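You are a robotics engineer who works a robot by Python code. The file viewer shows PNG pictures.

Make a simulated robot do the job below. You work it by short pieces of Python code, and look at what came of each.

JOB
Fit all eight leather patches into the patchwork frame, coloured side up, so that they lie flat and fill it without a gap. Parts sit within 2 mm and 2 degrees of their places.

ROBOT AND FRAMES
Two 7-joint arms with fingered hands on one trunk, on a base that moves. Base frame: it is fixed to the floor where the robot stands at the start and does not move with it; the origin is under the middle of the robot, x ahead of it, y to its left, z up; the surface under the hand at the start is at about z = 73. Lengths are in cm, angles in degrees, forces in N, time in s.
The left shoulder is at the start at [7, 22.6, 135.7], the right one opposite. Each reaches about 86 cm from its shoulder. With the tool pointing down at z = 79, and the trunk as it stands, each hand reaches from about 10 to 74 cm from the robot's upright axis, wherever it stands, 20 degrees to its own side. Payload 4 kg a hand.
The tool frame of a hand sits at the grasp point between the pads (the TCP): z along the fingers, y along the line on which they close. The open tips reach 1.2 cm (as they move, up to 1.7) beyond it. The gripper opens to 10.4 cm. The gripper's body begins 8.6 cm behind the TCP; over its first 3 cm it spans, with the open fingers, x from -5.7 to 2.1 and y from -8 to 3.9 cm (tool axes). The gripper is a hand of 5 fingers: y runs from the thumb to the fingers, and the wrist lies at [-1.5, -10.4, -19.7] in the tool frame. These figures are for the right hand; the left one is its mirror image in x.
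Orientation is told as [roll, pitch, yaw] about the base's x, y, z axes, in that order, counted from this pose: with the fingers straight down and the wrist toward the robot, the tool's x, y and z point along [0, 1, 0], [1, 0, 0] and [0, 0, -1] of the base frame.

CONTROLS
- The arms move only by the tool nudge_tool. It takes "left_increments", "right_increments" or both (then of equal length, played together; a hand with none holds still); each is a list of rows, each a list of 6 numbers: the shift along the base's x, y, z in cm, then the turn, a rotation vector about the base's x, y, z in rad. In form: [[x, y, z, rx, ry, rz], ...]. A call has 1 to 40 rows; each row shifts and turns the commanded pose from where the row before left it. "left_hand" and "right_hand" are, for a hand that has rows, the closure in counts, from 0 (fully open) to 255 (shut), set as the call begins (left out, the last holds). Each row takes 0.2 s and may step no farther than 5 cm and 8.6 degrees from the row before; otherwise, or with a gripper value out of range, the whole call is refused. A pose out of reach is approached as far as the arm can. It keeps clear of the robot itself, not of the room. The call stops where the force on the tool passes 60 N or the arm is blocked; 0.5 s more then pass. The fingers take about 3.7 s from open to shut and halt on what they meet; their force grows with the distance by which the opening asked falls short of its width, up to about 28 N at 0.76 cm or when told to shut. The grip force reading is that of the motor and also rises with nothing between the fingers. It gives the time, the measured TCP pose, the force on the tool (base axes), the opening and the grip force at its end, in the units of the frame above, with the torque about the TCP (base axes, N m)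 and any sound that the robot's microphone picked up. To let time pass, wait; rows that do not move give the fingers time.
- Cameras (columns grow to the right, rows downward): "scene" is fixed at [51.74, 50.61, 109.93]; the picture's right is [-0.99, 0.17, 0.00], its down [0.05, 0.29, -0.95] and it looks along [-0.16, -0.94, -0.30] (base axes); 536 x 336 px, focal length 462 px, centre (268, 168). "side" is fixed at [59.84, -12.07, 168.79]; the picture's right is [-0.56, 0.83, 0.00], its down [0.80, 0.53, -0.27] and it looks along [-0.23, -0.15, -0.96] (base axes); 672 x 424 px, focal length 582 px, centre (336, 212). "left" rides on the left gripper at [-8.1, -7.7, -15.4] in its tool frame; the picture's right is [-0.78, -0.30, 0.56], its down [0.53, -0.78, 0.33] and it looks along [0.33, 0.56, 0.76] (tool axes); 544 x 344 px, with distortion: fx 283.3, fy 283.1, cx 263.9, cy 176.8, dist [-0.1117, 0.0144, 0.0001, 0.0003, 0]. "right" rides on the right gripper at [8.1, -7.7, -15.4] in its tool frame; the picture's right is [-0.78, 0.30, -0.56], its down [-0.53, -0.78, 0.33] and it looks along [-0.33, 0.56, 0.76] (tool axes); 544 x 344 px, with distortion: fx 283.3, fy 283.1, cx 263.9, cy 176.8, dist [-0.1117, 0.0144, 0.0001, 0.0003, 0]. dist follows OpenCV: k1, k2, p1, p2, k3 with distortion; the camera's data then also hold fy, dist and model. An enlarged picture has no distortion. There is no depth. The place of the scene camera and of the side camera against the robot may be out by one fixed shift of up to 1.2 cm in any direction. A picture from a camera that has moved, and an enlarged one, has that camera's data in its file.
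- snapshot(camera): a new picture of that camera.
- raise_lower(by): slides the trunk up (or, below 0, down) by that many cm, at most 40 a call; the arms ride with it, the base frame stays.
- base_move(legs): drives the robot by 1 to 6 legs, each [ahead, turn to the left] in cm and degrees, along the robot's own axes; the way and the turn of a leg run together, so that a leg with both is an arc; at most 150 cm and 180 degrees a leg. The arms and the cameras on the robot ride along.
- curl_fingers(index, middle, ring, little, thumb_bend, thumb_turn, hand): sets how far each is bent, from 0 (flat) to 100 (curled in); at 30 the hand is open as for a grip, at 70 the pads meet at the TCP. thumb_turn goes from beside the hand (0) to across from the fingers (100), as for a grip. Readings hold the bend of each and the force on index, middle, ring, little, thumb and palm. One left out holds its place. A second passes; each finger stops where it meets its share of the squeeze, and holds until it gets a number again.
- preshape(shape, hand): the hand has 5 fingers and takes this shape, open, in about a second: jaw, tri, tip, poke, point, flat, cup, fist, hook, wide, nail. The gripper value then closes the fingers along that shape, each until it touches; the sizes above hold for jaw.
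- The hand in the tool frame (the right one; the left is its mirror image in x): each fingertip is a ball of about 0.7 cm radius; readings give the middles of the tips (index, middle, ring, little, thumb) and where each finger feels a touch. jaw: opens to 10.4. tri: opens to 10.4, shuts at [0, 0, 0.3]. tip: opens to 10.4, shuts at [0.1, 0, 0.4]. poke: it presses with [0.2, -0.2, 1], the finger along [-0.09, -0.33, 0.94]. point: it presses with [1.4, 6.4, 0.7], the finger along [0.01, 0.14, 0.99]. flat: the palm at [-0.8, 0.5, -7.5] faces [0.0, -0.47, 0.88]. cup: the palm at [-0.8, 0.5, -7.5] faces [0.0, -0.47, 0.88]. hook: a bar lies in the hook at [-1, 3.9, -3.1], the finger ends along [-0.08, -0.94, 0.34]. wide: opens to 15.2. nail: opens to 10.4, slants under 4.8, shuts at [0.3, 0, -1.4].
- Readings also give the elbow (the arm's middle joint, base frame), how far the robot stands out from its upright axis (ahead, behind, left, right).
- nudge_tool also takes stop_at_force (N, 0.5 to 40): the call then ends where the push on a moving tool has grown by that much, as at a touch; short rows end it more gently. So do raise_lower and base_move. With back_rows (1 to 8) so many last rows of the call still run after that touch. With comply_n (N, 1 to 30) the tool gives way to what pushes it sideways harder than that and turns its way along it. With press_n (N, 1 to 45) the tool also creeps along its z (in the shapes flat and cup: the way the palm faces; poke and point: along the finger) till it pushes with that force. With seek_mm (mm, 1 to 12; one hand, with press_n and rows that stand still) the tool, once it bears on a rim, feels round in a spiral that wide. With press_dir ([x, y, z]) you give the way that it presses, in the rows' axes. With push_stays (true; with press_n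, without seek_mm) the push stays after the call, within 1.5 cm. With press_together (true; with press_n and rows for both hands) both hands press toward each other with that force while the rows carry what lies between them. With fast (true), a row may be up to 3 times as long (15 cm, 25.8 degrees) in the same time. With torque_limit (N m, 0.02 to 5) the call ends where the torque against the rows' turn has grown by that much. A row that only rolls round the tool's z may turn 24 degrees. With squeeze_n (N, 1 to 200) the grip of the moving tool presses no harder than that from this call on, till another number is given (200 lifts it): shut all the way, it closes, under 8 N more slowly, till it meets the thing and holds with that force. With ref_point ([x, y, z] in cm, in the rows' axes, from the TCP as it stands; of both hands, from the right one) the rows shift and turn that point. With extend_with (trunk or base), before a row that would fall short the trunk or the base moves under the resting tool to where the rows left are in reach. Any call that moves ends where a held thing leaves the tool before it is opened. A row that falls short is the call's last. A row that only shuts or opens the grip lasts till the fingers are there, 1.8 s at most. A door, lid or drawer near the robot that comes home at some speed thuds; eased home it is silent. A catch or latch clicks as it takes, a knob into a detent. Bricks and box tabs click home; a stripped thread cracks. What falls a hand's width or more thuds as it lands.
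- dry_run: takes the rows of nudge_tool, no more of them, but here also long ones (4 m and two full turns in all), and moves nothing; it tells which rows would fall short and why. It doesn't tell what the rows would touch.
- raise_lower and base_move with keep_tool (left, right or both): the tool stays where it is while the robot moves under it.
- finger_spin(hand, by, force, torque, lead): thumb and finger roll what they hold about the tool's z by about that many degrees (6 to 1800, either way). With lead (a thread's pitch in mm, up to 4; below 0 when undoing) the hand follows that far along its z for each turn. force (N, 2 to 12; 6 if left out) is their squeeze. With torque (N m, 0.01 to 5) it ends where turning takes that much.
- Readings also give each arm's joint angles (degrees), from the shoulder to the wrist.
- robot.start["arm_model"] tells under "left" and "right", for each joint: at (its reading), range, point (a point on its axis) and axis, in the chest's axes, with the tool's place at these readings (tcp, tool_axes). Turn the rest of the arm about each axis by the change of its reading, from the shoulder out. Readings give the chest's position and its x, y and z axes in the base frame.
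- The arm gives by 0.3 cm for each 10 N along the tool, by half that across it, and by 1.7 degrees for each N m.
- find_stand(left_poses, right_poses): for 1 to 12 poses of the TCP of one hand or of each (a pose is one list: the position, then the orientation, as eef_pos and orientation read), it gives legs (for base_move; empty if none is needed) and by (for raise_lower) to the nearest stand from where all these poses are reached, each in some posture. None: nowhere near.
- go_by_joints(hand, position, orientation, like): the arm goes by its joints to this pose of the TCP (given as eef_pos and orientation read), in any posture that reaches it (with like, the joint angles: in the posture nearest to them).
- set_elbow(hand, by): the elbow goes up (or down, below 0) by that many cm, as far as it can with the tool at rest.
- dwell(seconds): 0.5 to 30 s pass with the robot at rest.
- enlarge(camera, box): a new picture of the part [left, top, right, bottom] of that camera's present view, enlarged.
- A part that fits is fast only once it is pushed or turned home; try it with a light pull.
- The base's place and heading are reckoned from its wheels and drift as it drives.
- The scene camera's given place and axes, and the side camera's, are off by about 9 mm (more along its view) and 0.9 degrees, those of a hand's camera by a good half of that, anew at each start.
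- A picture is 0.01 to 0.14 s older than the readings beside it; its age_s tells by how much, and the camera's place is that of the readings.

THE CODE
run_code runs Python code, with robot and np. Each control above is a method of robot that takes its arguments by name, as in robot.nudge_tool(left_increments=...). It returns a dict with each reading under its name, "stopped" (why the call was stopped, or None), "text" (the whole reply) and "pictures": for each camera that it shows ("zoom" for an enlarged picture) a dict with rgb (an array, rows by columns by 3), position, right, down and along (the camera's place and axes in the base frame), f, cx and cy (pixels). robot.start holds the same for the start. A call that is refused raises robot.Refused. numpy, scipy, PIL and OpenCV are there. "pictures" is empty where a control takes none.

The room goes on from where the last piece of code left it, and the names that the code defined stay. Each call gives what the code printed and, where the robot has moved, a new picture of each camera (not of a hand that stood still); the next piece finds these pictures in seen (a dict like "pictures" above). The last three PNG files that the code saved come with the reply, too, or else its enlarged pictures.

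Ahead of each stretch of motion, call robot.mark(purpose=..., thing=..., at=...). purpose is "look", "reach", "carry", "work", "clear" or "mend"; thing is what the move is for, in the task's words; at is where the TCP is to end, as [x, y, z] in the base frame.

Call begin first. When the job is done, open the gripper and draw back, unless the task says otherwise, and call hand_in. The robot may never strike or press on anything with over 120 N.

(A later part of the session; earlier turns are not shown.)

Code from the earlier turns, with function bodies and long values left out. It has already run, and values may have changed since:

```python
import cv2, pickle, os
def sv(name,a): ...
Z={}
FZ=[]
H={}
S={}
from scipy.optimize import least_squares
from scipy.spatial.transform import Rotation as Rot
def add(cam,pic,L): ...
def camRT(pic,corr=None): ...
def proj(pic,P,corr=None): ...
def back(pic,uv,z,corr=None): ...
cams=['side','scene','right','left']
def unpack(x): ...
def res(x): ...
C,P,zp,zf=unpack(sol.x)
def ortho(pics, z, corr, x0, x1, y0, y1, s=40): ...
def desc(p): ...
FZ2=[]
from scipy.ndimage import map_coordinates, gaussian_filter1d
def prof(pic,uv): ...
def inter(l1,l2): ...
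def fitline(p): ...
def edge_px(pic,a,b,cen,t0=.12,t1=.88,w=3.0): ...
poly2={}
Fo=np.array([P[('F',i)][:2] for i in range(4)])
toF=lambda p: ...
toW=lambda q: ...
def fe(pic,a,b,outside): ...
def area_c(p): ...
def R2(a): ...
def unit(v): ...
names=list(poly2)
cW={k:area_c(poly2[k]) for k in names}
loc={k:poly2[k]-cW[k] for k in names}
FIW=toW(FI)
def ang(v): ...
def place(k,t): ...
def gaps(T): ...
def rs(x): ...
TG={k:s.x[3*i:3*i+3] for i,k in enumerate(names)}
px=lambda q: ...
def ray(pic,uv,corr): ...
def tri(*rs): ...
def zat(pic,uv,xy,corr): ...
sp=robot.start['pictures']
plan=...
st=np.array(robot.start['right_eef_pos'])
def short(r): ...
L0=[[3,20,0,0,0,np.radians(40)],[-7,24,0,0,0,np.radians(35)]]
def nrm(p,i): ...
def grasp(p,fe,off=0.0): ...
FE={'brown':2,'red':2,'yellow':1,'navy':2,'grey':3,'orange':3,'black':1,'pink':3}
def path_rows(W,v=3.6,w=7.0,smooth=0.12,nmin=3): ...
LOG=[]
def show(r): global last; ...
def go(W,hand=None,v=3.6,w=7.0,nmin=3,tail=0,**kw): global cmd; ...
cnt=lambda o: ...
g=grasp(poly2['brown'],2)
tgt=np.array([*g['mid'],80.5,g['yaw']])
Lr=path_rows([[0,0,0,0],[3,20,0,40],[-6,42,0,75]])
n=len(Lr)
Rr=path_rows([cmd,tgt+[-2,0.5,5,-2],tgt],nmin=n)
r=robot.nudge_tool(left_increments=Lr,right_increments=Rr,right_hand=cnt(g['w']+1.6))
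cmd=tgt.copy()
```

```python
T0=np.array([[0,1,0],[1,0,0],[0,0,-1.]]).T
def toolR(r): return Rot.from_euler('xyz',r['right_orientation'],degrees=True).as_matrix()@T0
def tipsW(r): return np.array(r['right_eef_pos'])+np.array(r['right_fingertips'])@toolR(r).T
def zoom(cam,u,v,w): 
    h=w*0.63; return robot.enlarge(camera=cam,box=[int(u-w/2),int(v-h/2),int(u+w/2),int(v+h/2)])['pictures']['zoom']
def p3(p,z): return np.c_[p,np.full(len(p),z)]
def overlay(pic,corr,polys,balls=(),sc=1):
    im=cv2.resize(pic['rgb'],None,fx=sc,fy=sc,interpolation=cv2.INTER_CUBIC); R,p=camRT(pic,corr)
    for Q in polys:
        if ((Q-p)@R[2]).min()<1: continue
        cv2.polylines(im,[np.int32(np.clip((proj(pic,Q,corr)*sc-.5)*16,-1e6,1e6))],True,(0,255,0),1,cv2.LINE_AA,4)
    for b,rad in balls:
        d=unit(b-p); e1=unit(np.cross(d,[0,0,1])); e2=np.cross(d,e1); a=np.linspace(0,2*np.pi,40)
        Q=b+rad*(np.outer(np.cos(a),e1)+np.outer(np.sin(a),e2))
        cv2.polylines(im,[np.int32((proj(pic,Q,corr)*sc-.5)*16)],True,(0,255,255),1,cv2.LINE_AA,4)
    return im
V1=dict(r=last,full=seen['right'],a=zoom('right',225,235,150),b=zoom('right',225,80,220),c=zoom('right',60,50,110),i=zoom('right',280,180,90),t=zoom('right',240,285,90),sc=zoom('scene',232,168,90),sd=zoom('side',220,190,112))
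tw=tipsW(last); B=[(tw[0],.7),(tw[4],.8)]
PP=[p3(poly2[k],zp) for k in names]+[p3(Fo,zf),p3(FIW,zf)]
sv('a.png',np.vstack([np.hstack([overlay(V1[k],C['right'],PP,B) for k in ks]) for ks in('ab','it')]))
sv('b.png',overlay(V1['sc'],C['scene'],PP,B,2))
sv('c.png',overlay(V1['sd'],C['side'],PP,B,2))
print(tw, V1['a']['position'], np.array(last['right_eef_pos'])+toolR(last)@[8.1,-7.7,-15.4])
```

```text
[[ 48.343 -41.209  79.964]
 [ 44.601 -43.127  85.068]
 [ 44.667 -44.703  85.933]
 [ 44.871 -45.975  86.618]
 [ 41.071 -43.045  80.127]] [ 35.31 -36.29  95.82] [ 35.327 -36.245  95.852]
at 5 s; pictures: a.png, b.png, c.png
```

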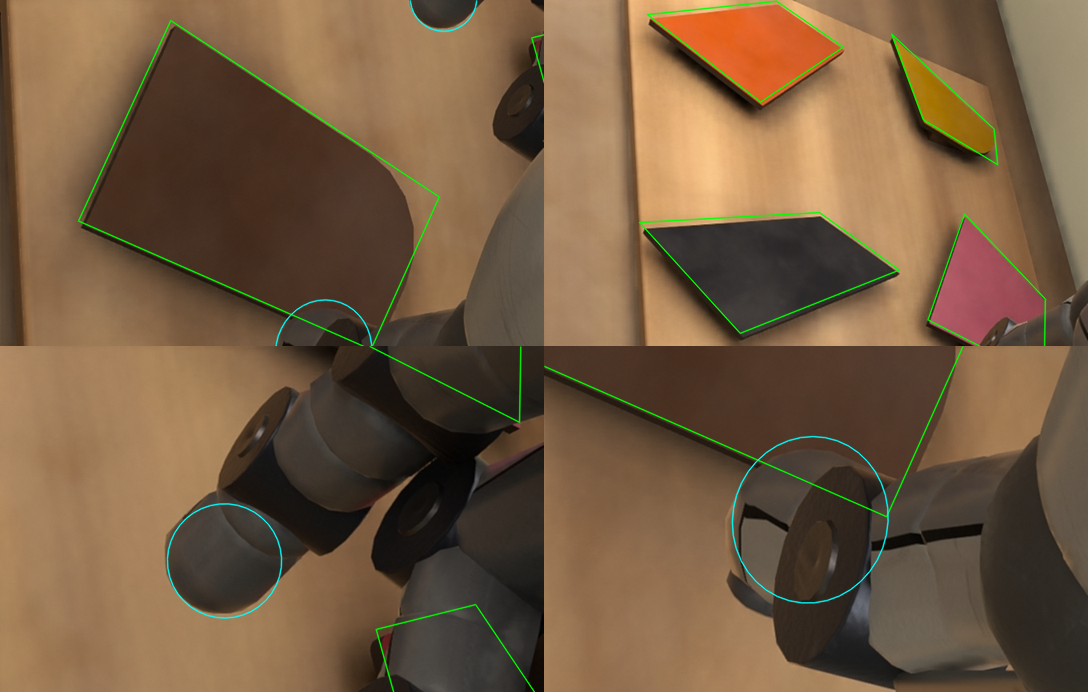

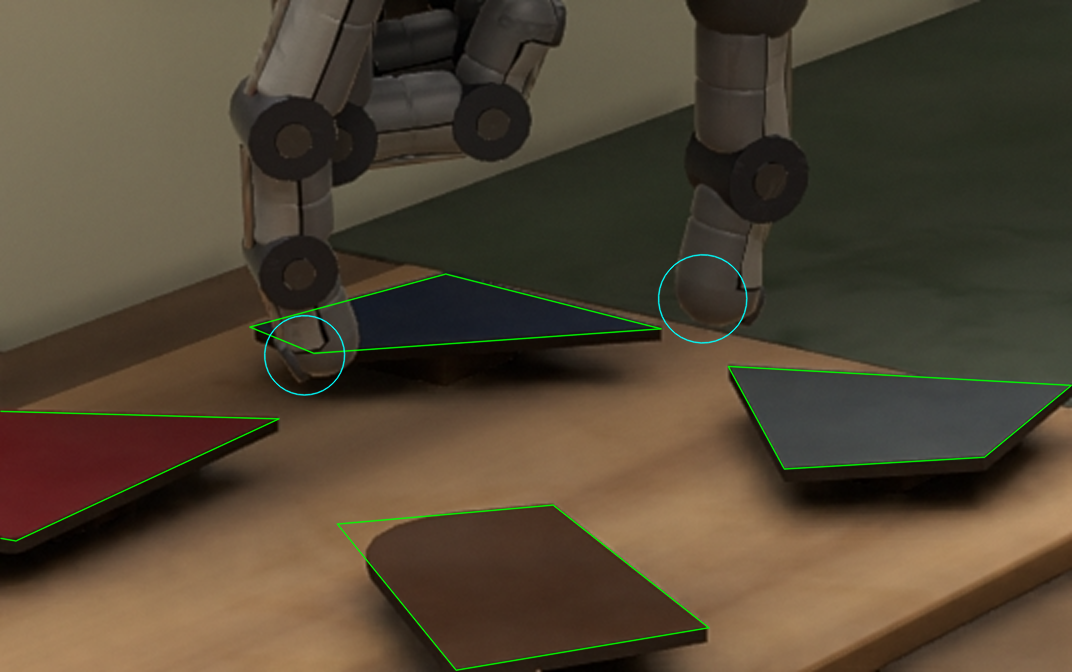

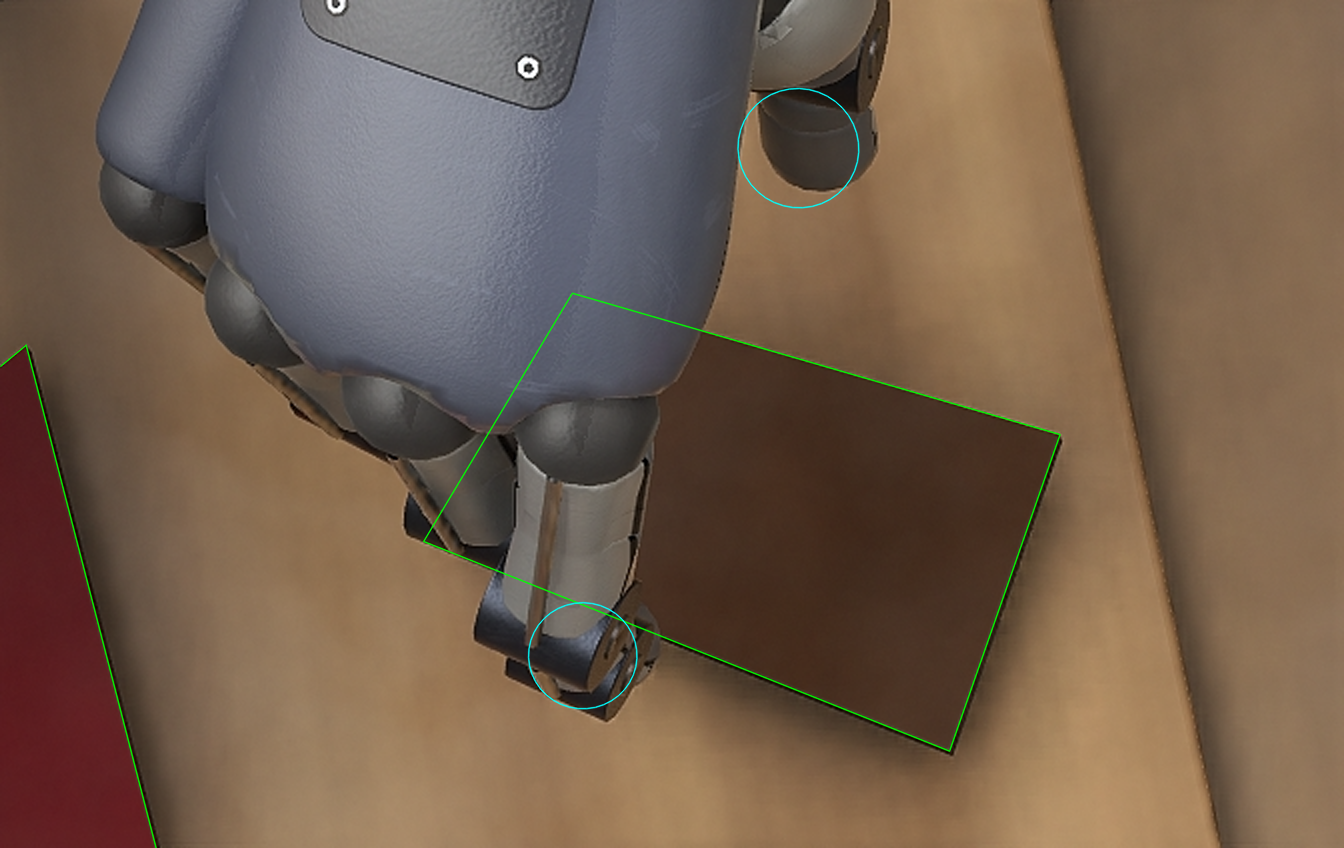

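```python
# keep the outlines as side-camera pixels, so that they follow each new calibration
PX={k:proj(Z[k],p3(poly2[k],zp),C['side']) for k in names}; PXF=proj(FZ[0],p3(FIW,zf),C['side'])
TH=0.29; DEP=0.22
CUT={'brown':{3:2.4},'yellow':{3:2.4},'navy':{3:.45},'red':{1:.45},'FI':{0:.5,1:.5,2:2.5,3:2.5}}
def meas(pic,corr,Q,name,w=6,step=0.35,thr=2.2,inside_out=True,refcol=None,ctol=0.07,edges=range(4)):
    out=[]; Hh,Ww=pic['rgb'].shape[:2]; im=pic['rgb'].astype(np.float32); R,p=camRT(pic,corr); cut=CUT.get(name,{})
    s=np.arange(-w-5,w+5.01,0.25)
    for i in edges:
        j=(i+1)%4; L=np.linalg.norm(Q[j]-Q[i]); d3=(Q[j]-Q[i])/L; n3=np.array([-d3[1],d3[0],0])*(1 if inside_out else -1)
        ts=np.arange(cut.get(i,.3),L-cut.get(j,.3),step)
        for t in ts:
            X=Q[i]+t*d3
            if (X-p)@R[2]<3: continue
            a,b,c=proj(pic,[X,X+.05*d3,X+.05*n3],corr)
            m=w+8
            if not(m<a[0]<Ww-m and m<a[1]<Hh-m): continue
            d=unit(b-a); n=np.array([-d[1],d[0]]); n*=np.sign(n@(c-a))
            uv=(a+np.arange(-3,4)[:,None,None]*d+s[None,:,None]*n-0.5).astype(np.float32)
            pr=cv2.remap(im,uv[...,0],uv[...,1],cv2.INTER_LINEAR).mean(0)
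            if pr.sum(1).min()<3: continue
            g=np.linalg.norm(gaussian_filter1d(pr,2.5,axis=0,order=1),axis=1)*4
            idx=[q for q in range(20,len(g)-20) if g[q]>thr and g[q]>=g[q-12:q+13].max()]
            if not idx: continue
            q=idx[0]; ci=pr[max(0,q-20):q-10].mean(0)
            if refcol is not None and np.abs(ci/ci.sum()-refcol).max()>ctol: continue
            out.append((i,t/L,a+s[q]*n,n,ci))
    return out
def chroma(pic,corr,xy,z):
    u,v=proj(pic,[*xy,z],corr)[0].astype(int); c=pic['rgb'][v-3:v+4,u-3:u+4].reshape(-1,3).mean(0); return c/c.sum()
RC={'side':{k:chroma(Z[k],C['side'],cW[k],zp) for k in names}}
RC['right']={k:chroma(sp['right'],C['right'],cW[k],zp) for k in names}
RC['right']['red']=chroma(sp['right'],C['right'],poly2['red'][0]*.6+.4*cW['red'],zp); RC['right']['navy']=chroma(V1['full'],C['right'],(poly2['navy'][2]+poly2['navy'][3])*.4+.2*cW['navy'],zp)
RC['scene']={k:chroma(sp['scene'],C['scene'],cW[k],zp) for k in names}; RC['left']=RC['right']
print(RC)
EO=[]  # (cam, view, pic, name, measurements)
def addview(cam,view,pics,corr,which,w=8):
    for pic in pics:
        for k in which:
            if k=='FI': m=meas(pic,corr,p3(FIW,zf),'FI',w,inside_out=False,thr=4,step=.6)
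            elif k=='FO': m=meas(pic,corr,p3(Fo,zf),'FO',w,thr=4,step=.6)
            else: m=meas(pic,corr,p3(poly2[k],zp),k,w,refcol=RC[cam][k])
            if len(m)>3: EO.append((cam,view,pic,k,np.array([q[0] for q in m]),np.array([q[1] for q in m]),np.array([q[2] for q in m]),np.array([q[3] for q in m])))
al=names+['FI','FO']
for k in names: addview('side',None,[Z[k]],C['side'],[k],4)
addview('side',None,FZ+FZ2[2:4],C['side'],['FI','FO'],4)
addview('scene',None,[S[k] for k in('s1','s2','s3','s5','s6','s7')],C['scene'],al,4)
addview('right',0,[H['r1'],H['r2'],H['r3']],C['right'],al,4)
addview('left',None,[H['l1'],H['l2']],C['left'],al,4)
addview('right',1,[V1['a'],V1['b'],V1['c']],C['right'],al,9)
BO=[('scene',1,V1['sc'],tw[0],(160,169.5)),('scene',1,V1['sc'],tw[4],(359,141.5)),('side',1,V1['sd'],tw[4],(410,66.5)),('right',1,V1['i'],tw[0],(222,211)),('right',1,V1['t'],tw[4],(262,186))]
VP={0:np.array(robot.start['right_eef_pos']),1:np.array(V1['r']['right_eef_pos'])}
def BA():
    global C,zp,zf,FIW,Fo,poly2,VC
    nv=len(VP); vk=list(VP)
    def up(x):
        Cc={c:x[6*i:6*i+6] for i,c in enumerate(cams)}; Q={k:p3(x[26+8*i:34+8*i].reshape(4,2),x[25] if k[0]=='F' else x[24]) for i,k in enumerate(al)}
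        return Cc,Q,{v:x[106+6*i:112+6*i] for i,v in enumerate(vk)}
    def inv(X,v,Vc):   # true world -> the world as the readings of view v tell it
        return VP[v]+Rot.from_rotvec(-Vc[v][3:]).apply(X-VP[v]-Vc[v][:3])
    def f(x):
        Cc,Q,Vc=up(x); r=[]
        for cam,v,pic,k,ei,t,uv,n in EO:
            X=Q[k][ei]*(1-t[:,None])+Q[k][(ei+1)%4]*t[:,None]
            if v is not None: X=inv(X,v,Vc)
            e=((proj(pic,X,Cc[cam])-uv)*n).sum(1)/0.6
            r.append(np.sign(e)*np.sqrt(np.log1p(e*e))*0.6)
        for cam,v,pic,X,uv in BO:
            if cam!='right': X=X+Vc[v][:3]
            r.append((proj(pic,X,Cc[cam])[0]-uv)*np.linalg.norm(X-pic['position'])/pic['f']/0.07)
        for c in cams:
            s=(0.8,0.009) if c in('side','scene') else (0.3,0.005)
            r+=[Cc[c][:3]/s[0],Cc[c][3:]/s[1]]
        for v in vk: r+=[Vc[v][:3]/0.06,Vc[v][3:]/0.002]
        return np.concatenate(r)
    G=dict(poly2,FI=FIW,FO=Fo)
    x0=np.r_[np.concatenate([C[c] for c in cams]),zp,zf,np.concatenate([G[k].ravel() for k in al]),np.zeros(6*nv)]
    s=least_squares(f,x0,x_scale='jac',max_nfev=40)
    C,Q,VC=up(s.x); zp,zf=s.x[24:26]; poly2={k:Q[k][:,:2] for k in names}; FIW=Q['FI'][:,:2]; Fo=Q['FO'][:,:2]
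    sd=np.sqrt(np.diag(np.linalg.pinv(s.jac.T@s.jac)))
    print(C,VC,zp,zf,sd[24:28],'med',np.median(np.abs(s.fun)),len(s.fun)); print(s.fun[-(24+6*nv+2*len(BO)):][:2*len(BO)])
old=(dict(C),zp,zf,FIW.copy(),Fo.copy(),{k:v.copy() for k,v in poly2.items()})
import time; t=time.time(); BA(); print(time.time()-t)
for k in names: print(k,*desc(poly2[k]),area_c(poly2[k])-cW[k])
print(desc(FIW),desc(Fo))
```

```text
{'side': {'navy': array([0.244, 0.305, 0.451]), 'grey': array([0.31 , 0.337, 0.353]), 'red': array([0.607, 0.186, 0.207]), 'brown': array([0.46 , 0.312, 0.227]), 'pink': array([0.476, 0.241, 0.284]), 'black': array([0.342, 0.326, 0.332]), 'yellow': array([0.548, 0.394, 0.058]), 'orange': array([0.602, 0.274, 0.124])}, 'right': {'navy': array([0.263, 0.312, 0.425]), 'grey': array([0.321, 0.337, 0.341]), 'red': array([0.608, 0.195, 0.197]), 'brown': array([0.459, 0.313, 0.228]), 'pink': array([0.49 , 0.237, 0.272]), 'black': array([0.35 , 0.326, 0.324]), 'yellow': array([0.562, 0.396, 0.041]), 'orange': array([0.608, 0.273, 0.119])}, 'scene': {'navy': array([0.315, 0.316, 0.369]), 'grey': array([0.331, 0.337, 0.332]), 'red': array([0.607, 0.197, 0.195]), 'brown': array([0.459, 0.312, 0.228]), 'pink': array([0.488, 0.242, 0.27 ]), 'black': array([0.368, 0.327, 0.305]), 'yellow': array([0.552, 0.389, 0.059]), 'orange': array([0.594, 0.274, 0.133])}, 'left': {'navy': array([0.263, 0.312, 0.425]), 'grey': array([0.321, 0.337, 0.341]), 'red': array([0.608, 0.195, 0.197]), 'brown': array([0.459, 0.313, 0.228]), 'pink': array([0.49 , 0.237, 0.272]), 'black': array([0.35 , 0.326, 0.324]), 'yellow': array([0.562, 0.396, 0.041]), 'orange': array([0.608, 0.273, 0.119])}}
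{'side': array([ 0.466, -0.214,  0.099,  0.004, -0.011,  0.004]), 'scene': array([ 0.033,  0.783, -0.378,  0.006,  0.006,  0.009]), 'right': array([ 0.109,  0.06 ,  0.405, -0.004, -0.007, -0.   ]), 'left': array([-0.073, -0.316,  0.142,  0.005,  0.001, -0.008])} {0: array([ 0.004, -0.01 ,  0.006, -0.001, -0.001, -0.001]), 1: array([-0.012,  0.008, -0.004,  0.   , -0.   ,  0.001])} 74.81545284855747 74.16576510412014 [0.081 0.082 0.083 0.096] med 0.1465309146042785 3415
[ 0.051 -0.293 -0.393 -0.213 -0.347  0.363 -0.228  1.03  -0.429 -0.577]
26.068961143493652
navy [6.2  7.31 2.35 5.41] [ 95.7  52.7 116.8  94.8] -24.36 [ 0.239 -0.396]
grey [4.88 3.97 6.59 7.12] [ 77.6 122.8  90.5  69. ] -30.06 [ 0.18  -0.321]
red [8.29 2.55 6.62 6.02] [ 64.6  95.4 110.6  89.4] -30.45 [ 0.3   -0.313]
brown [7.33 4.84 8.18 4.17] [100.9  90.3  84.4  84.4] -34.71 [ 0.266 -0.252]
pink [7.31 7.73 6.39 5.13] [ 89.7  79.6  77.6 113.1] -42.87 [ 0.368 -0.236]
black [5.14 7.78 4.38 8.93] [102.6  67.5 132.9  57. ] -34.91 [ 0.307 -0.187]
yellow [   5.56  232.14 2027.76 1802.51] [115.2 132.6  15.3   2.1] -66627.56 [ 299.111 -437.153]
orange [5.32 7.33 3.71 7.42] [102.3  63.5 127.2  67. ] -30.1 [ 0.371 -0.107]
(array([17.62, 13.72, 20.03, 13.72]), array([95.1, 95. , 85. , 84.9]), np.float64(-257.35)) (array([17.66, 24.05, 17.65, 24.06]), array([90., 90., 90., 90.]), np.float64(-424.69))
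at 5 s; pictures: none, as the robot has not moved
```

```python
bp=lambda k:back(Z[k],PX[k],zp,C['side'])[:,:2]
for k in names: print(k,np.abs(bp(k)-poly2[k]).max(1))
poly2['yellow']=bp('yellow'); poly2['brown']=bp('brown')
FIb=back(FZ[0],PXF,zf,C['side'])[:,:2]
O=Fo.mean(0); eu=unit(Fo[1]-Fo[2]+Fo[0]-Fo[3]); ev=np.array([-eu[1],eu[0]]); M=np.array([eu,ev])
print(toF(FIb),toF(FIW))
FIW=FIb
def solve_layout():
    global cW,loc,TG
    cW={k:area_c(poly2[k]) for k in names}; loc={k:poly2[k]-cW[k] for k in names}
    s=least_squares(rs,np.r_[np.concatenate([TG[k] for k in names]),.07,.07]); TG={k:s.x[3*i:3*i+3] for i,k in enumerate(names)}
    print('gap',s.x[24:],np.abs(s.fun).max())
    for k in names: print(k,cW[k],TG[k],toF(TG[k]))
solve_layout()
PP=[p3(poly2[k],zp) for k in names]+[p3(Fo,zf),p3(FIW,zf)]
B=[(tw[0],.7),(tw[4],.75)]
sv('a.png',np.vstack([np.hstack([overlay(V1[k],C['right'],PP,B) for k in ks]) for ks in('ac','it')]))
sv('b.png',overlay(V1['sc'],C['scene'],PP,B,2))
print(grasp(poly2['brown'],2))
print('board z',tri(ray(Z['orange'],(581,376),C['side']),ray(H['r1'],(63,31),C['right']),ray(H['l1'],(13,333),C['left'])))
```

```text
navy [0.002 0.002 0.003 0.007]
grey [0.002 0.    0.003 0.005]
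red [0.009 0.005 0.01  0.006]
brown [0.012 0.012 0.016 0.055]
pink [0.006 0.005 0.003 0.002]
black [0.008 0.068 0.026 0.01 ]
yellow [   0.005    0.009  232.23  1525.983]
orange [0.005 0.011 0.009 0.009]
[[ -8.849   6.842]
 [  8.853   6.844]
 [ 10.054  -6.815]
 [-10.057  -6.824]] [[ -8.847   6.838]
 [  8.775   6.842]
 [  9.972  -6.824]
 [-10.063  -6.831]]
gap [0.078 0.05 ] 0.0085738394621755
navy [ 45.182 -58.567] [ 33.012 -31.079 -74.816] [6.794 3.381]
grey [ 36.787 -50.898] [ 40.002 -24.944  65.26 ] [-2.459  4.314]
red [ 53.075 -50.129] [ 41.993 -20.424 -99.746] [-7.124  2.69 ]
brown [ 44.949 -42.281] [  28.017  -27.319 -139.835] [ 7.447 -2.838]
pink [ 61.433 -41.509] [ 31.128 -22.797  30.22 ] [ 2.018 -3.643]
black [ 52.956 -33.545] [ 35.259 -19.289 -39.867] [-3.364 -3.011]
yellow [ 69.698 -32.588] [  37.884  -15.908 -169.879] [-7.628 -3.394]
orange [ 61.055 -25.302] [ 36.076 -28.104 120.24 ] [2.529 3.595]
{'mid': array([ 44.913, -42.29 ]), 'yaw': np.float64(14.57881305234474), 'w': np.float64(4.479369895471926), 'mf': (np.float64(3.8741448906548963), np.float64(4.232193318601727)), 'mt': (np.float64(3.6800040620866934), np.float64(3.6265816603453054))}
board z [ 60.858 -17.611  73.713]
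at 5 s; pictures: a.png, b.png
```

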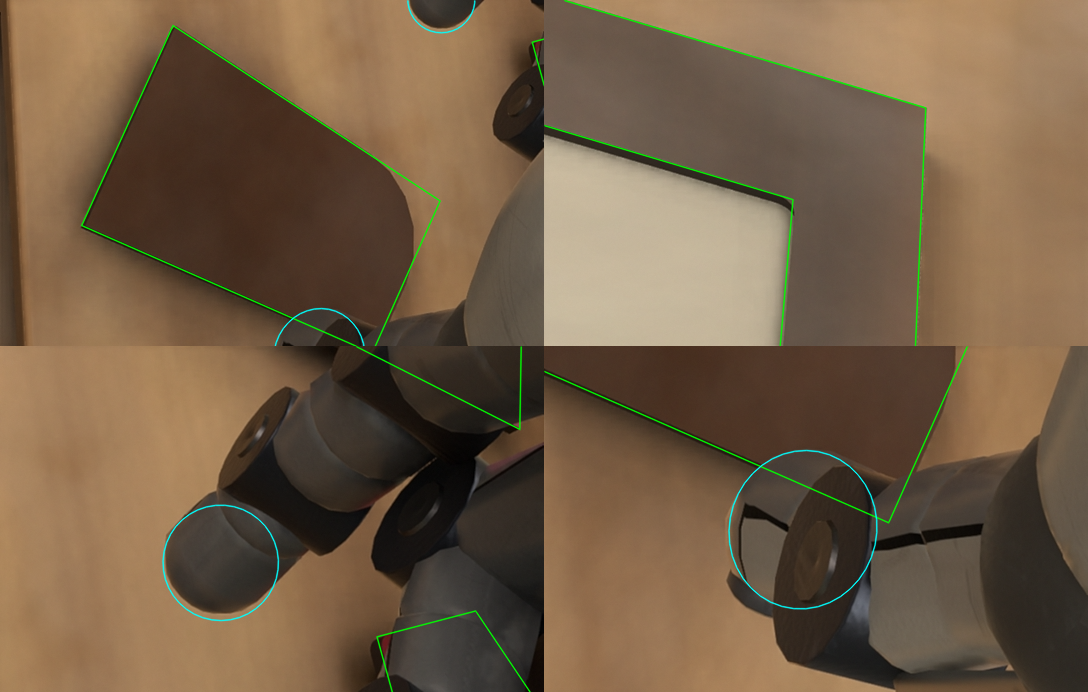

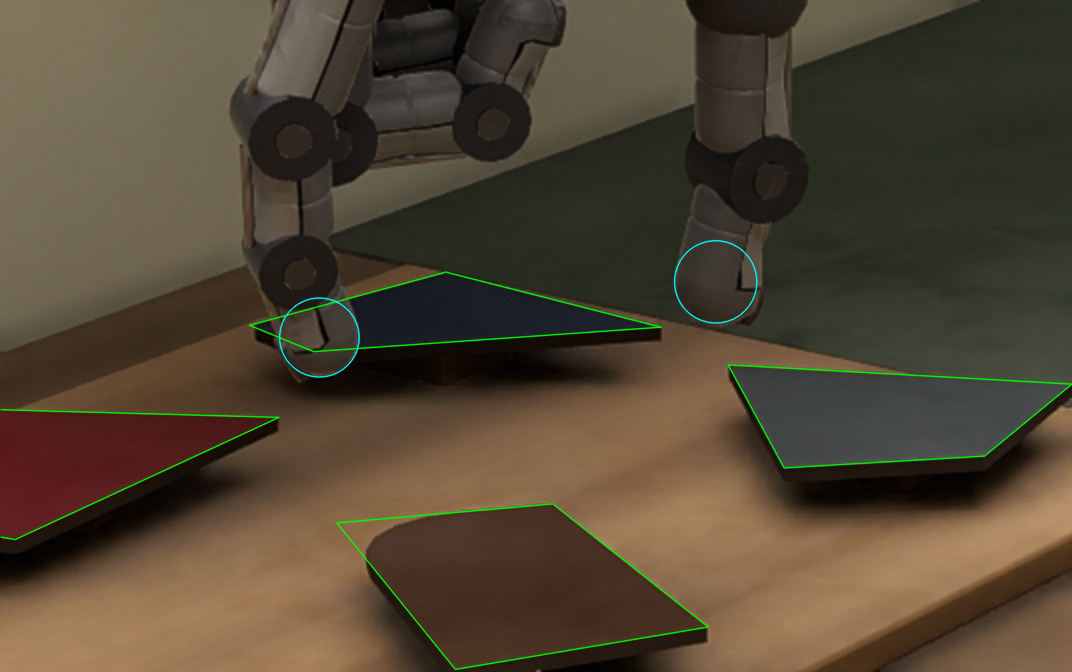

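```python
g=grasp(poly2['brown'],2)
robot.mark(purpose='reach',thing='brown leather patch',at=[*map(float,g['mid']),75.25])
t=[g['mid'][0]-.07,g['mid'][1]+.08,75.33,14.75]
r=go([[t[0],t[1],77.5,t[3]],t],v=1.5)
print(tipsW(r)[[0,4]])
if r['stopped'] is None and abs(r['right_eef_pos'][2]-75.25)<0.1:
    r=robot.nudge_tool(right_increments=[[0.]*6]*2,right_hand=255,squeeze_n=4); show(r)
tw=tipsW(r); B=[(tw[0],.7),(tw[4],.75)]
V2=dict(r=r,a=zoom('right',265,210,170),b=zoom('right',225,45,240),sc=zoom('scene',232,182,90),sd=zoom('side',220,190,112))
sv('a.png',overlay(V2['a'],C['right'],PP,B,2)); sv('b.png',overlay(V2['sc'],C['scene'],PP,B,2))
```

```text
t 6.8 stopped None cmd [ 44.843 -42.21   75.33   14.75 ]
   eef_pos [44.92, -42.17, 75.37]
   orientation [0.2, 0.1, 14.4]
   ft_force [0.5, 0.2, 0.5]
   opening 5.92
   grasp_force 0.1
   finger forces [0.0, 0.1, 0.1, 0.0, 0.0, 0.0]
   fingertips [[0.0, 3.7, 0.44], [-0.91, -0.41, -4.66], [-2.45, -0.74, -5.53], [-3.73, -0.86, -6.22], [0.03, -3.8, 0.29]]
   joint angles [-2.7, 28.3, 4.6, 69.0, 56.7, -40.9, -44.4]
   elbow [7.39, -38.12, 106.7]
   chest [-0.06, 0.12, 135.79] [("right joints allow a turn about the tool's z of", [70.0, -70.0])]
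[[ 48.503 -41.249  74.924]
 [ 41.231 -43.085  75.087]]
Traceback (most recent call last):
  File "code16", line 10, in <module>
    V2=dict(r=r,a=zoom('right',265,210,170),b=zoom('right',225,45,240),sc=zoom('scene',232,182,90),sd=zoom('side',220,190,112))
                                              ~~~~^^^^^^^^^^^^^^^^^^^^
  File "code13", line 6, in zoom
    h=w*0.63; return robot.enlarge(camera=cam,box=[int(u-w/2),int(v-h/2),int(u+w/2),int(v+h/2)])['pictures']['zoom']
                     ~~~~~~~~~~~~~^^^^^^^^^^^^^^^^^^^^^^^^^^^^^^^^^^^^^^^^^^^^^^^^^^^^^^^^^^^^^^
Refused: -30 is not a number from 0 to 344
at 7 s; pictures: scene, right, side, 095_zoom.png
```

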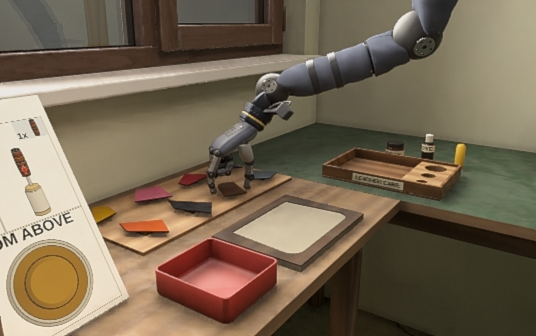

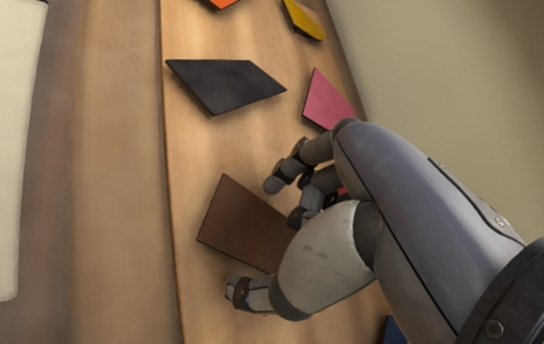

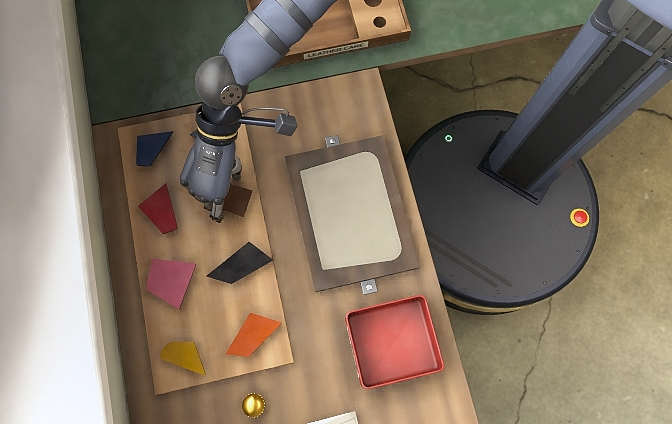

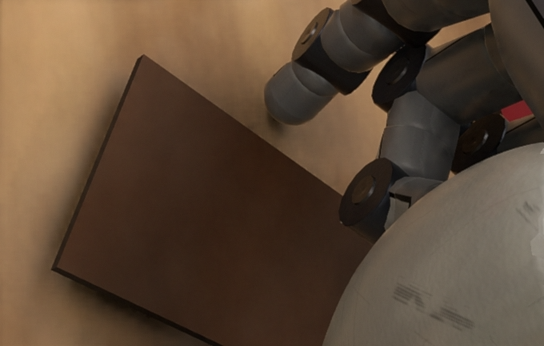

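```python
SZ={'right':(544,344),'left':(544,344),'side':(672,424),'scene':(536,336)}
def zoom(cam,u,v,w):
    h=w*0.63; Ww,Hh=SZ[cam]; u=np.clip(u,w/2,Ww-w/2); v=np.clip(v,h/2,Hh-h/2)
    return robot.enlarge(camera=cam,box=[int(u-w/2),int(v-h/2),int(u+w/2),int(v+h/2)])['pictures']['zoom']
def zoomat(cam,X,w):
    u,v=proj(sp[cam],X,C[cam])[0]; return zoom(cam,u,v,w)
STATE={k:p3(poly2[k],zp) for k in names}; STATE['FI']=p3(FIW,zf); STATE['FO']=p3(Fo,zf)
def mz(pic,corr,Q,k,cam,w,**kw):
    if k=='FI': m=meas(pic,corr,Q,k,w,inside_out=False,thr=4,step=.4,refcol=np.array([.405,.32,.275]),ctol=.045)
    elif k=='FO': m=meas(pic,corr,Q,k,w,thr=3,step=.5,refcol=np.array([.405,.32,.275]),ctol=.045)
    else: m=meas(pic,corr,Q,k,w,refcol=RC[cam][k],step=.25,**kw)
    if len(m)<3: return None
    return tuple(np.array([q[i] for q in m]) for i in range(4))
def eres(pic,corr,Q,m):
    ei,t,uv,n=m; X=Q[ei]*(1-t[:,None])+Q[(ei+1)%4]*t[:,None]
    return ((proj(pic,X,corr)-uv)*n).sum(1)
rob=lambda e,s:np.sign(e)*np.sqrt(np.log1p((e/s)**2))
def pnp(pics,which,ws=(12,6,3),c0=None):
    c=C['right'].copy() if c0 is None else c0.copy()
    for w in ws:
        MM=[(pic,k,mz(pic,c,STATE[k],k,'right',w)) for pic in pics for k in which]; MM=[q for q in MM if q[2] is not None]
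        f=lambda x:np.concatenate([rob(eres(pic,x,STATE[k],m),w/5) for pic,k,m in MM]+[(x-C['right'])/np.r_[[.08]*3,[.003]*3]])
        s=least_squares(f,c,x_scale=[1,1,1,.03,.03,.03]); c=s.x
    print('pnp',c-C['right'],[(k,len(m[0]),round(float(np.median(np.abs(eres(pic,c,STATE[k],m)))),2)) for pic,k,m in MM])
    return c
# hand camera in the tool frame
_R0,_p0=camRT(sp['right']); RCT=_R0@T0
_Rc=Rot.from_rotvec(C['right'][3:]).as_matrix()
def toolpose(pic,c):
    R,p=camRT(pic,c); Rt=(_Rc.T@R).T@RCT; pt=p-Rt@(np.array([8.1,-7.74,-15.42])+RCT.T@C['right'][:3])
    return pt,Rt
def rpy(Rt): return Rot.from_matrix(Rt@T0.T).as_euler('xyz',degrees=True)
V2=dict(r=last,p=[zoom('right',245,225,180),zoom('right',250,65,220),zoom('right',60,60,200),zoom('right',60,260,200)],sc=zoom('scene',232,182,90),sd=zoom('side',220,190,112))
c=pnp(V2['p'],al); pt,Rt=toolpose(V2['p'][0],c); print(pt,rpy(Rt),cmd)
c1=pnp([V1['a'],V1['b'],V1['c']],al); pt1,Rt1=toolpose(V1['a'],c1); print(pt1,rpy(Rt1))
tw=pt+np.array(last['right_fingertips'])@Rt.T; B=[(tw[0],.7),(tw[4],.75)]; print(tw[[0,4]])
sv('a.png',np.vstack([np.hstack([overlay(V2['p'][k],c,PP,B) for k in ks]) for ks in((0,1),(2,3))])); sv('b.png',overlay(V2['sc'],C['scene'],PP,B,2))
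```

```text
pnp [-0.124 -0.078  0.111 -0.    -0.003 -0.001] [('brown', 56, 0.07), ('pink', 69, 0.01), ('black', 93, 0.19), ('yellow', 46, 0.01), ('orange', 15, 0.22), ('black', 21, 0.18), ('orange', 3, 0.06), ('FI', 22, 0.01), ('FO', 19, 0.27), ('FI', 11, 0.04), ('FO', 9, 0.69)]
[ 44.918 -42.131  75.152] [ 0.114 -0.053 14.438] [ 44.843 -42.21   75.33   14.75 ]
pnp [-0.001  0.015 -0.034 -0.     0.     0.001] [('brown', 58, 0.44), ('pink', 60, 0.12), ('black', 97, 0.57), ('yellow', 59, 0.08), ('orange', 74, 0.15), ('FI', 14, 0.27), ('FO', 21, 0.35)]
[ 44.8   -42.144  80.399] [ 0.157 -0.009 14.577]
[[ 48.502 -41.207  74.716]
 [ 41.231 -43.049  74.859]]
at 7 s; pictures: a.png, b.png
```

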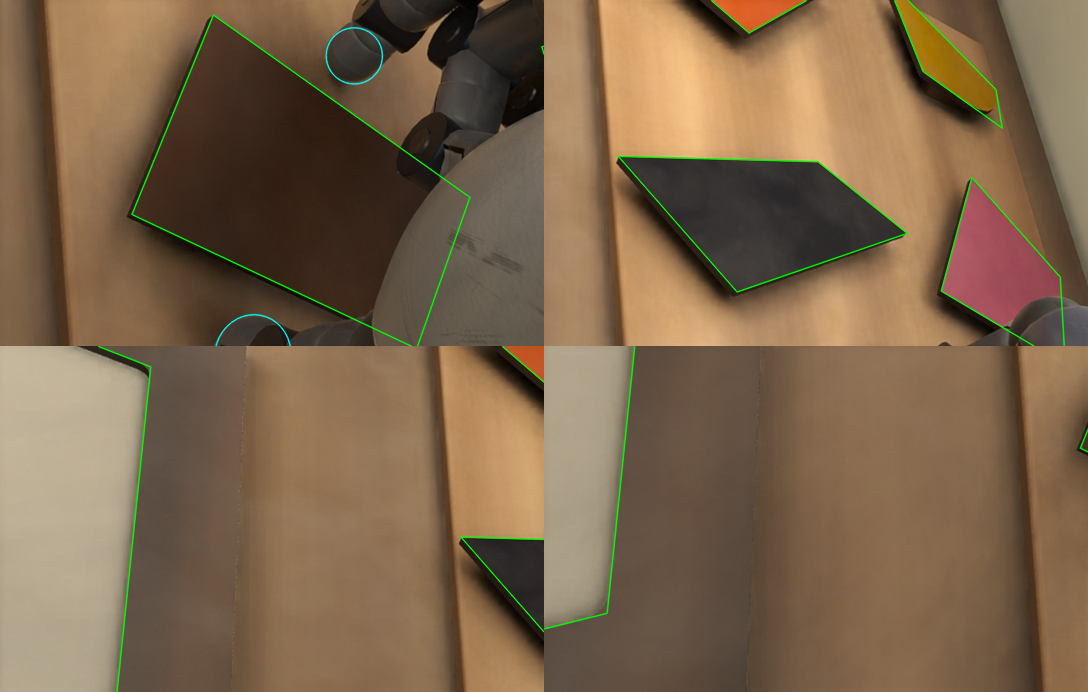

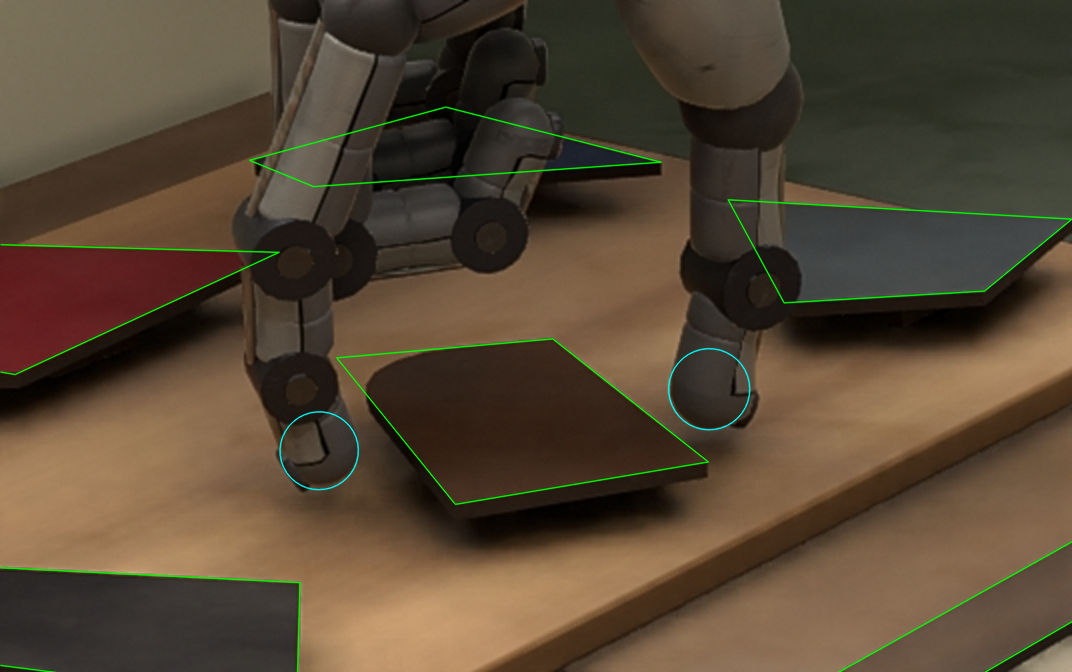

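```python
r=robot.nudge_tool(right_increments=[[0.]*6]*2,right_hand=255,squeeze_n=4); show(r)
V3=dict(r=r,p=[zoom('right',245,225,180),zoom('right',250,65,220),zoom('right',60,60,200),zoom('right',60,260,200)],sc=zoom('scene',232,182,90),sd=zoom('side',220,190,112))
c=pnp(V3['p'],[k for k in al if k!='brown']); pt,Rt=toolpose(V3['p'][0],c); print(pt,rpy(Rt),cmd)
tw=pt+np.array(last['right_fingertips'])@Rt.T; B=[(tw[0],.7),(tw[4],.75)]; print(tw[[0,4]])
sv('a.png',overlay(V3['p'][0],c,PP,B,2)); sv('b.png',overlay(V3['sc'],C['scene'],PP,B,2))
```

```text
t 8.5 stopped None cmd [ 44.843 -42.21   75.33   14.75 ]
   eef_pos [44.93, -42.19, 75.42]
   orientation [0.2, 0.1, 14.4]
   ft_force [-0.6, -0.7, 0.1]
   opening 4.12
   grasp_force 3.9
   finger forces [3.7, 0.0, 0.1, 0.1, 3.6, 0.0]
   fingertips [[0.04, 2.62, 0.43], [-0.89, -0.45, -5.24], [-2.57, -0.7, -5.92], [-3.62, -0.84, -6.57], [0.01, -2.92, 0.25]]
   joint angles [-2.8, 28.3, 4.6, 69.1, 56.7, -40.9, -44.3]
   elbow [7.39, -38.12, 106.7]
   chest [-0.07, 0.13, 135.79] [('left_mean force', [-0.08, 0.18, -0.11]), ('right_mean force', [0.05, 0.23, 0.14]), ('right_touch', [[0.03, 2.11, 0.34], None, None, None, [0.08, -2.41, 0.36]]), ("right joints allow a turn about the tool's z of", [70.0, -70.0])]
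pnp [-0.128 -0.091  0.11   0.    -0.003 -0.   ] [('pink', 69, 0.1), ('black', 98, 0.24), ('yellow', 47, 0.06), ('orange', 15, 0.13), ('black', 21, 0.1), ('orange', 3, 0.19), ('FI', 22, 0.02), ('FO', 21, 0.47), ('FI', 11, 0.08), ('FO', 12, 0.26)]
[ 44.925 -42.149  75.205] [ 0.036 -0.034 14.447] [ 44.843 -42.21   75.33   14.75 ]
[[ 47.453 -41.456  74.776]
 [ 42.095 -42.867  74.953]]
at 9 s; pictures: scene, right, side, a.png, b.png
```

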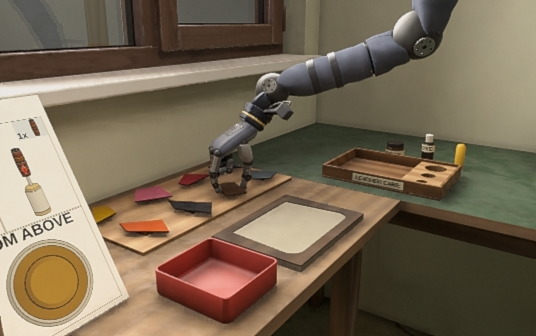

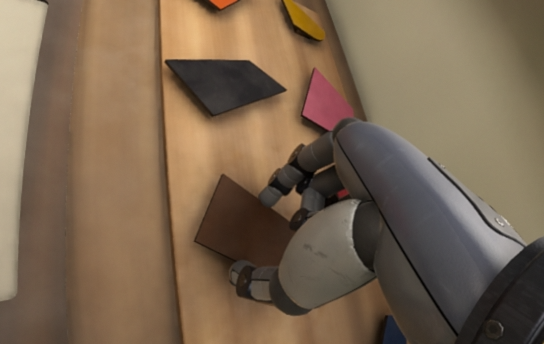

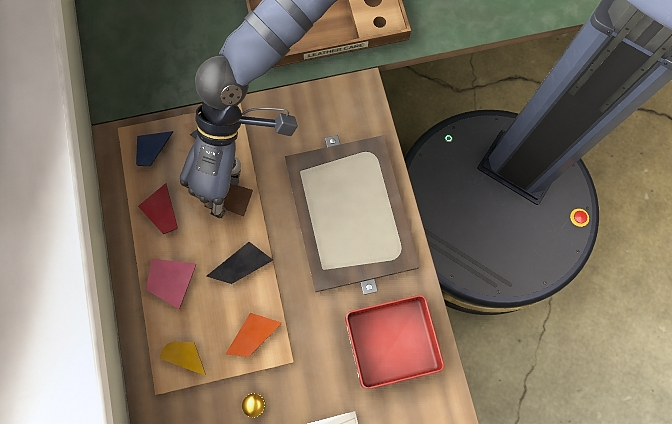

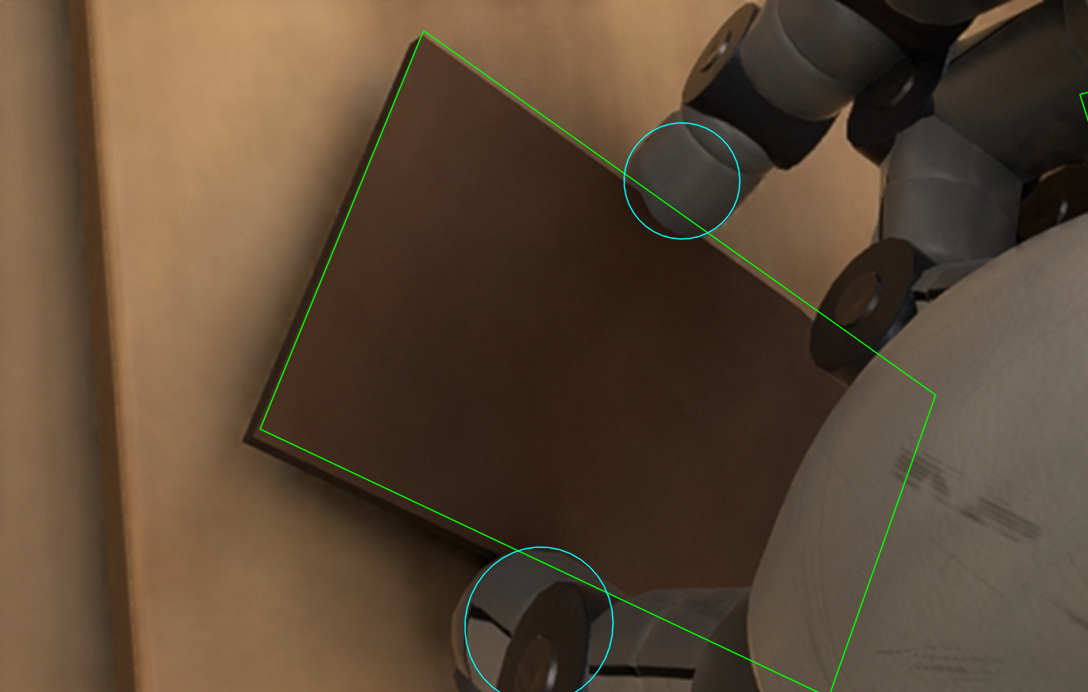

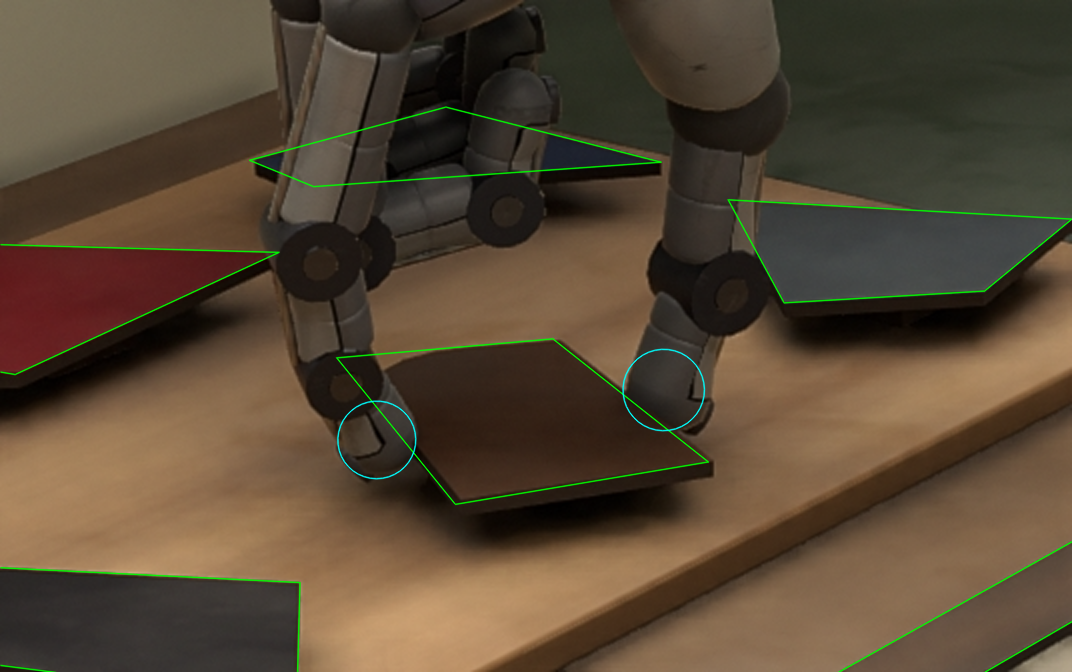

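```python
def place_pose(k,pt,yaw,Q):
    # TCP xy and yaw that bring the outline Q (held now, TCP at pt/yaw) to its place
    a=Q[:,:2]; b=place(k,TG[k]); ca,cb=area_c(a),area_c(b)
    A=a-ca; Bq=b-cb; d=np.degrees(np.arctan2((A[:,0]*Bq[:,1]-A[:,1]*Bq[:,0]).sum(),(A*Bq).sum()))
    return cb+R2(d)@(np.array(pt[:2])-ca),yaw+d
xy,yw=place_pose('brown',cmd[:2]+[0.15,0.03],cmd[3],poly2['brown']); print(xy,yw)
robot.mark(purpose='carry',thing='brown leather patch',at=[*map(float,xy),75.4])
r=go([[cmd[0],cmd[1],78.3,cmd[3]]],v=1.5)
a=zoom('right',245,225,180); b=zoom('scene',232,172,90)
sv('a.png',np.hstack([a['rgb'][:336],b['rgb']]))
rows=path_rows([cmd,[*xy,78.3,yw],[*xy,76.2,yw]]); print(len(rows),short(robot.dry_run(right_increments=rows)))
```

```text
[ 28.048 -27.424] -125.08543834261746
t 9.9 stopped None cmd [ 44.843 -42.21   78.3    14.75 ]
   eef_pos [44.88, -42.27, 78.21]
   orientation [-0.1, 0.0, 14.7]
   ft_force [0.1, -0.3, 0.6]
   opening 4.08
   grasp_force 4.0
   finger forces [3.5, 0.1, 0.0, 0.1, 3.5, 0.1]
   fingertips [[0.04, 2.62, 0.43], [-0.84, -0.32, -5.46], [-2.63, -0.64, -6.19], [-3.66, -0.73, -6.73], [0.01, -2.92, 0.25]]
   joint angles [-5.1, 30.0, 5.7, 76.1, 54.4, -44.3, -39.0]
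   elbow [6.3, -38.88, 107.38]
   chest [-0.07, 0.12, 135.79] [('right_touch', [[-0.04, 2.09, 0.47], None, None, None, [-0.07, -2.42, 0.55]]), ("right joints allow a turn about the tool's z of", [80.0, -90.0])]
24 ['every row is in reach']
at 10 s; pictures: scene, right, side, a.png
```

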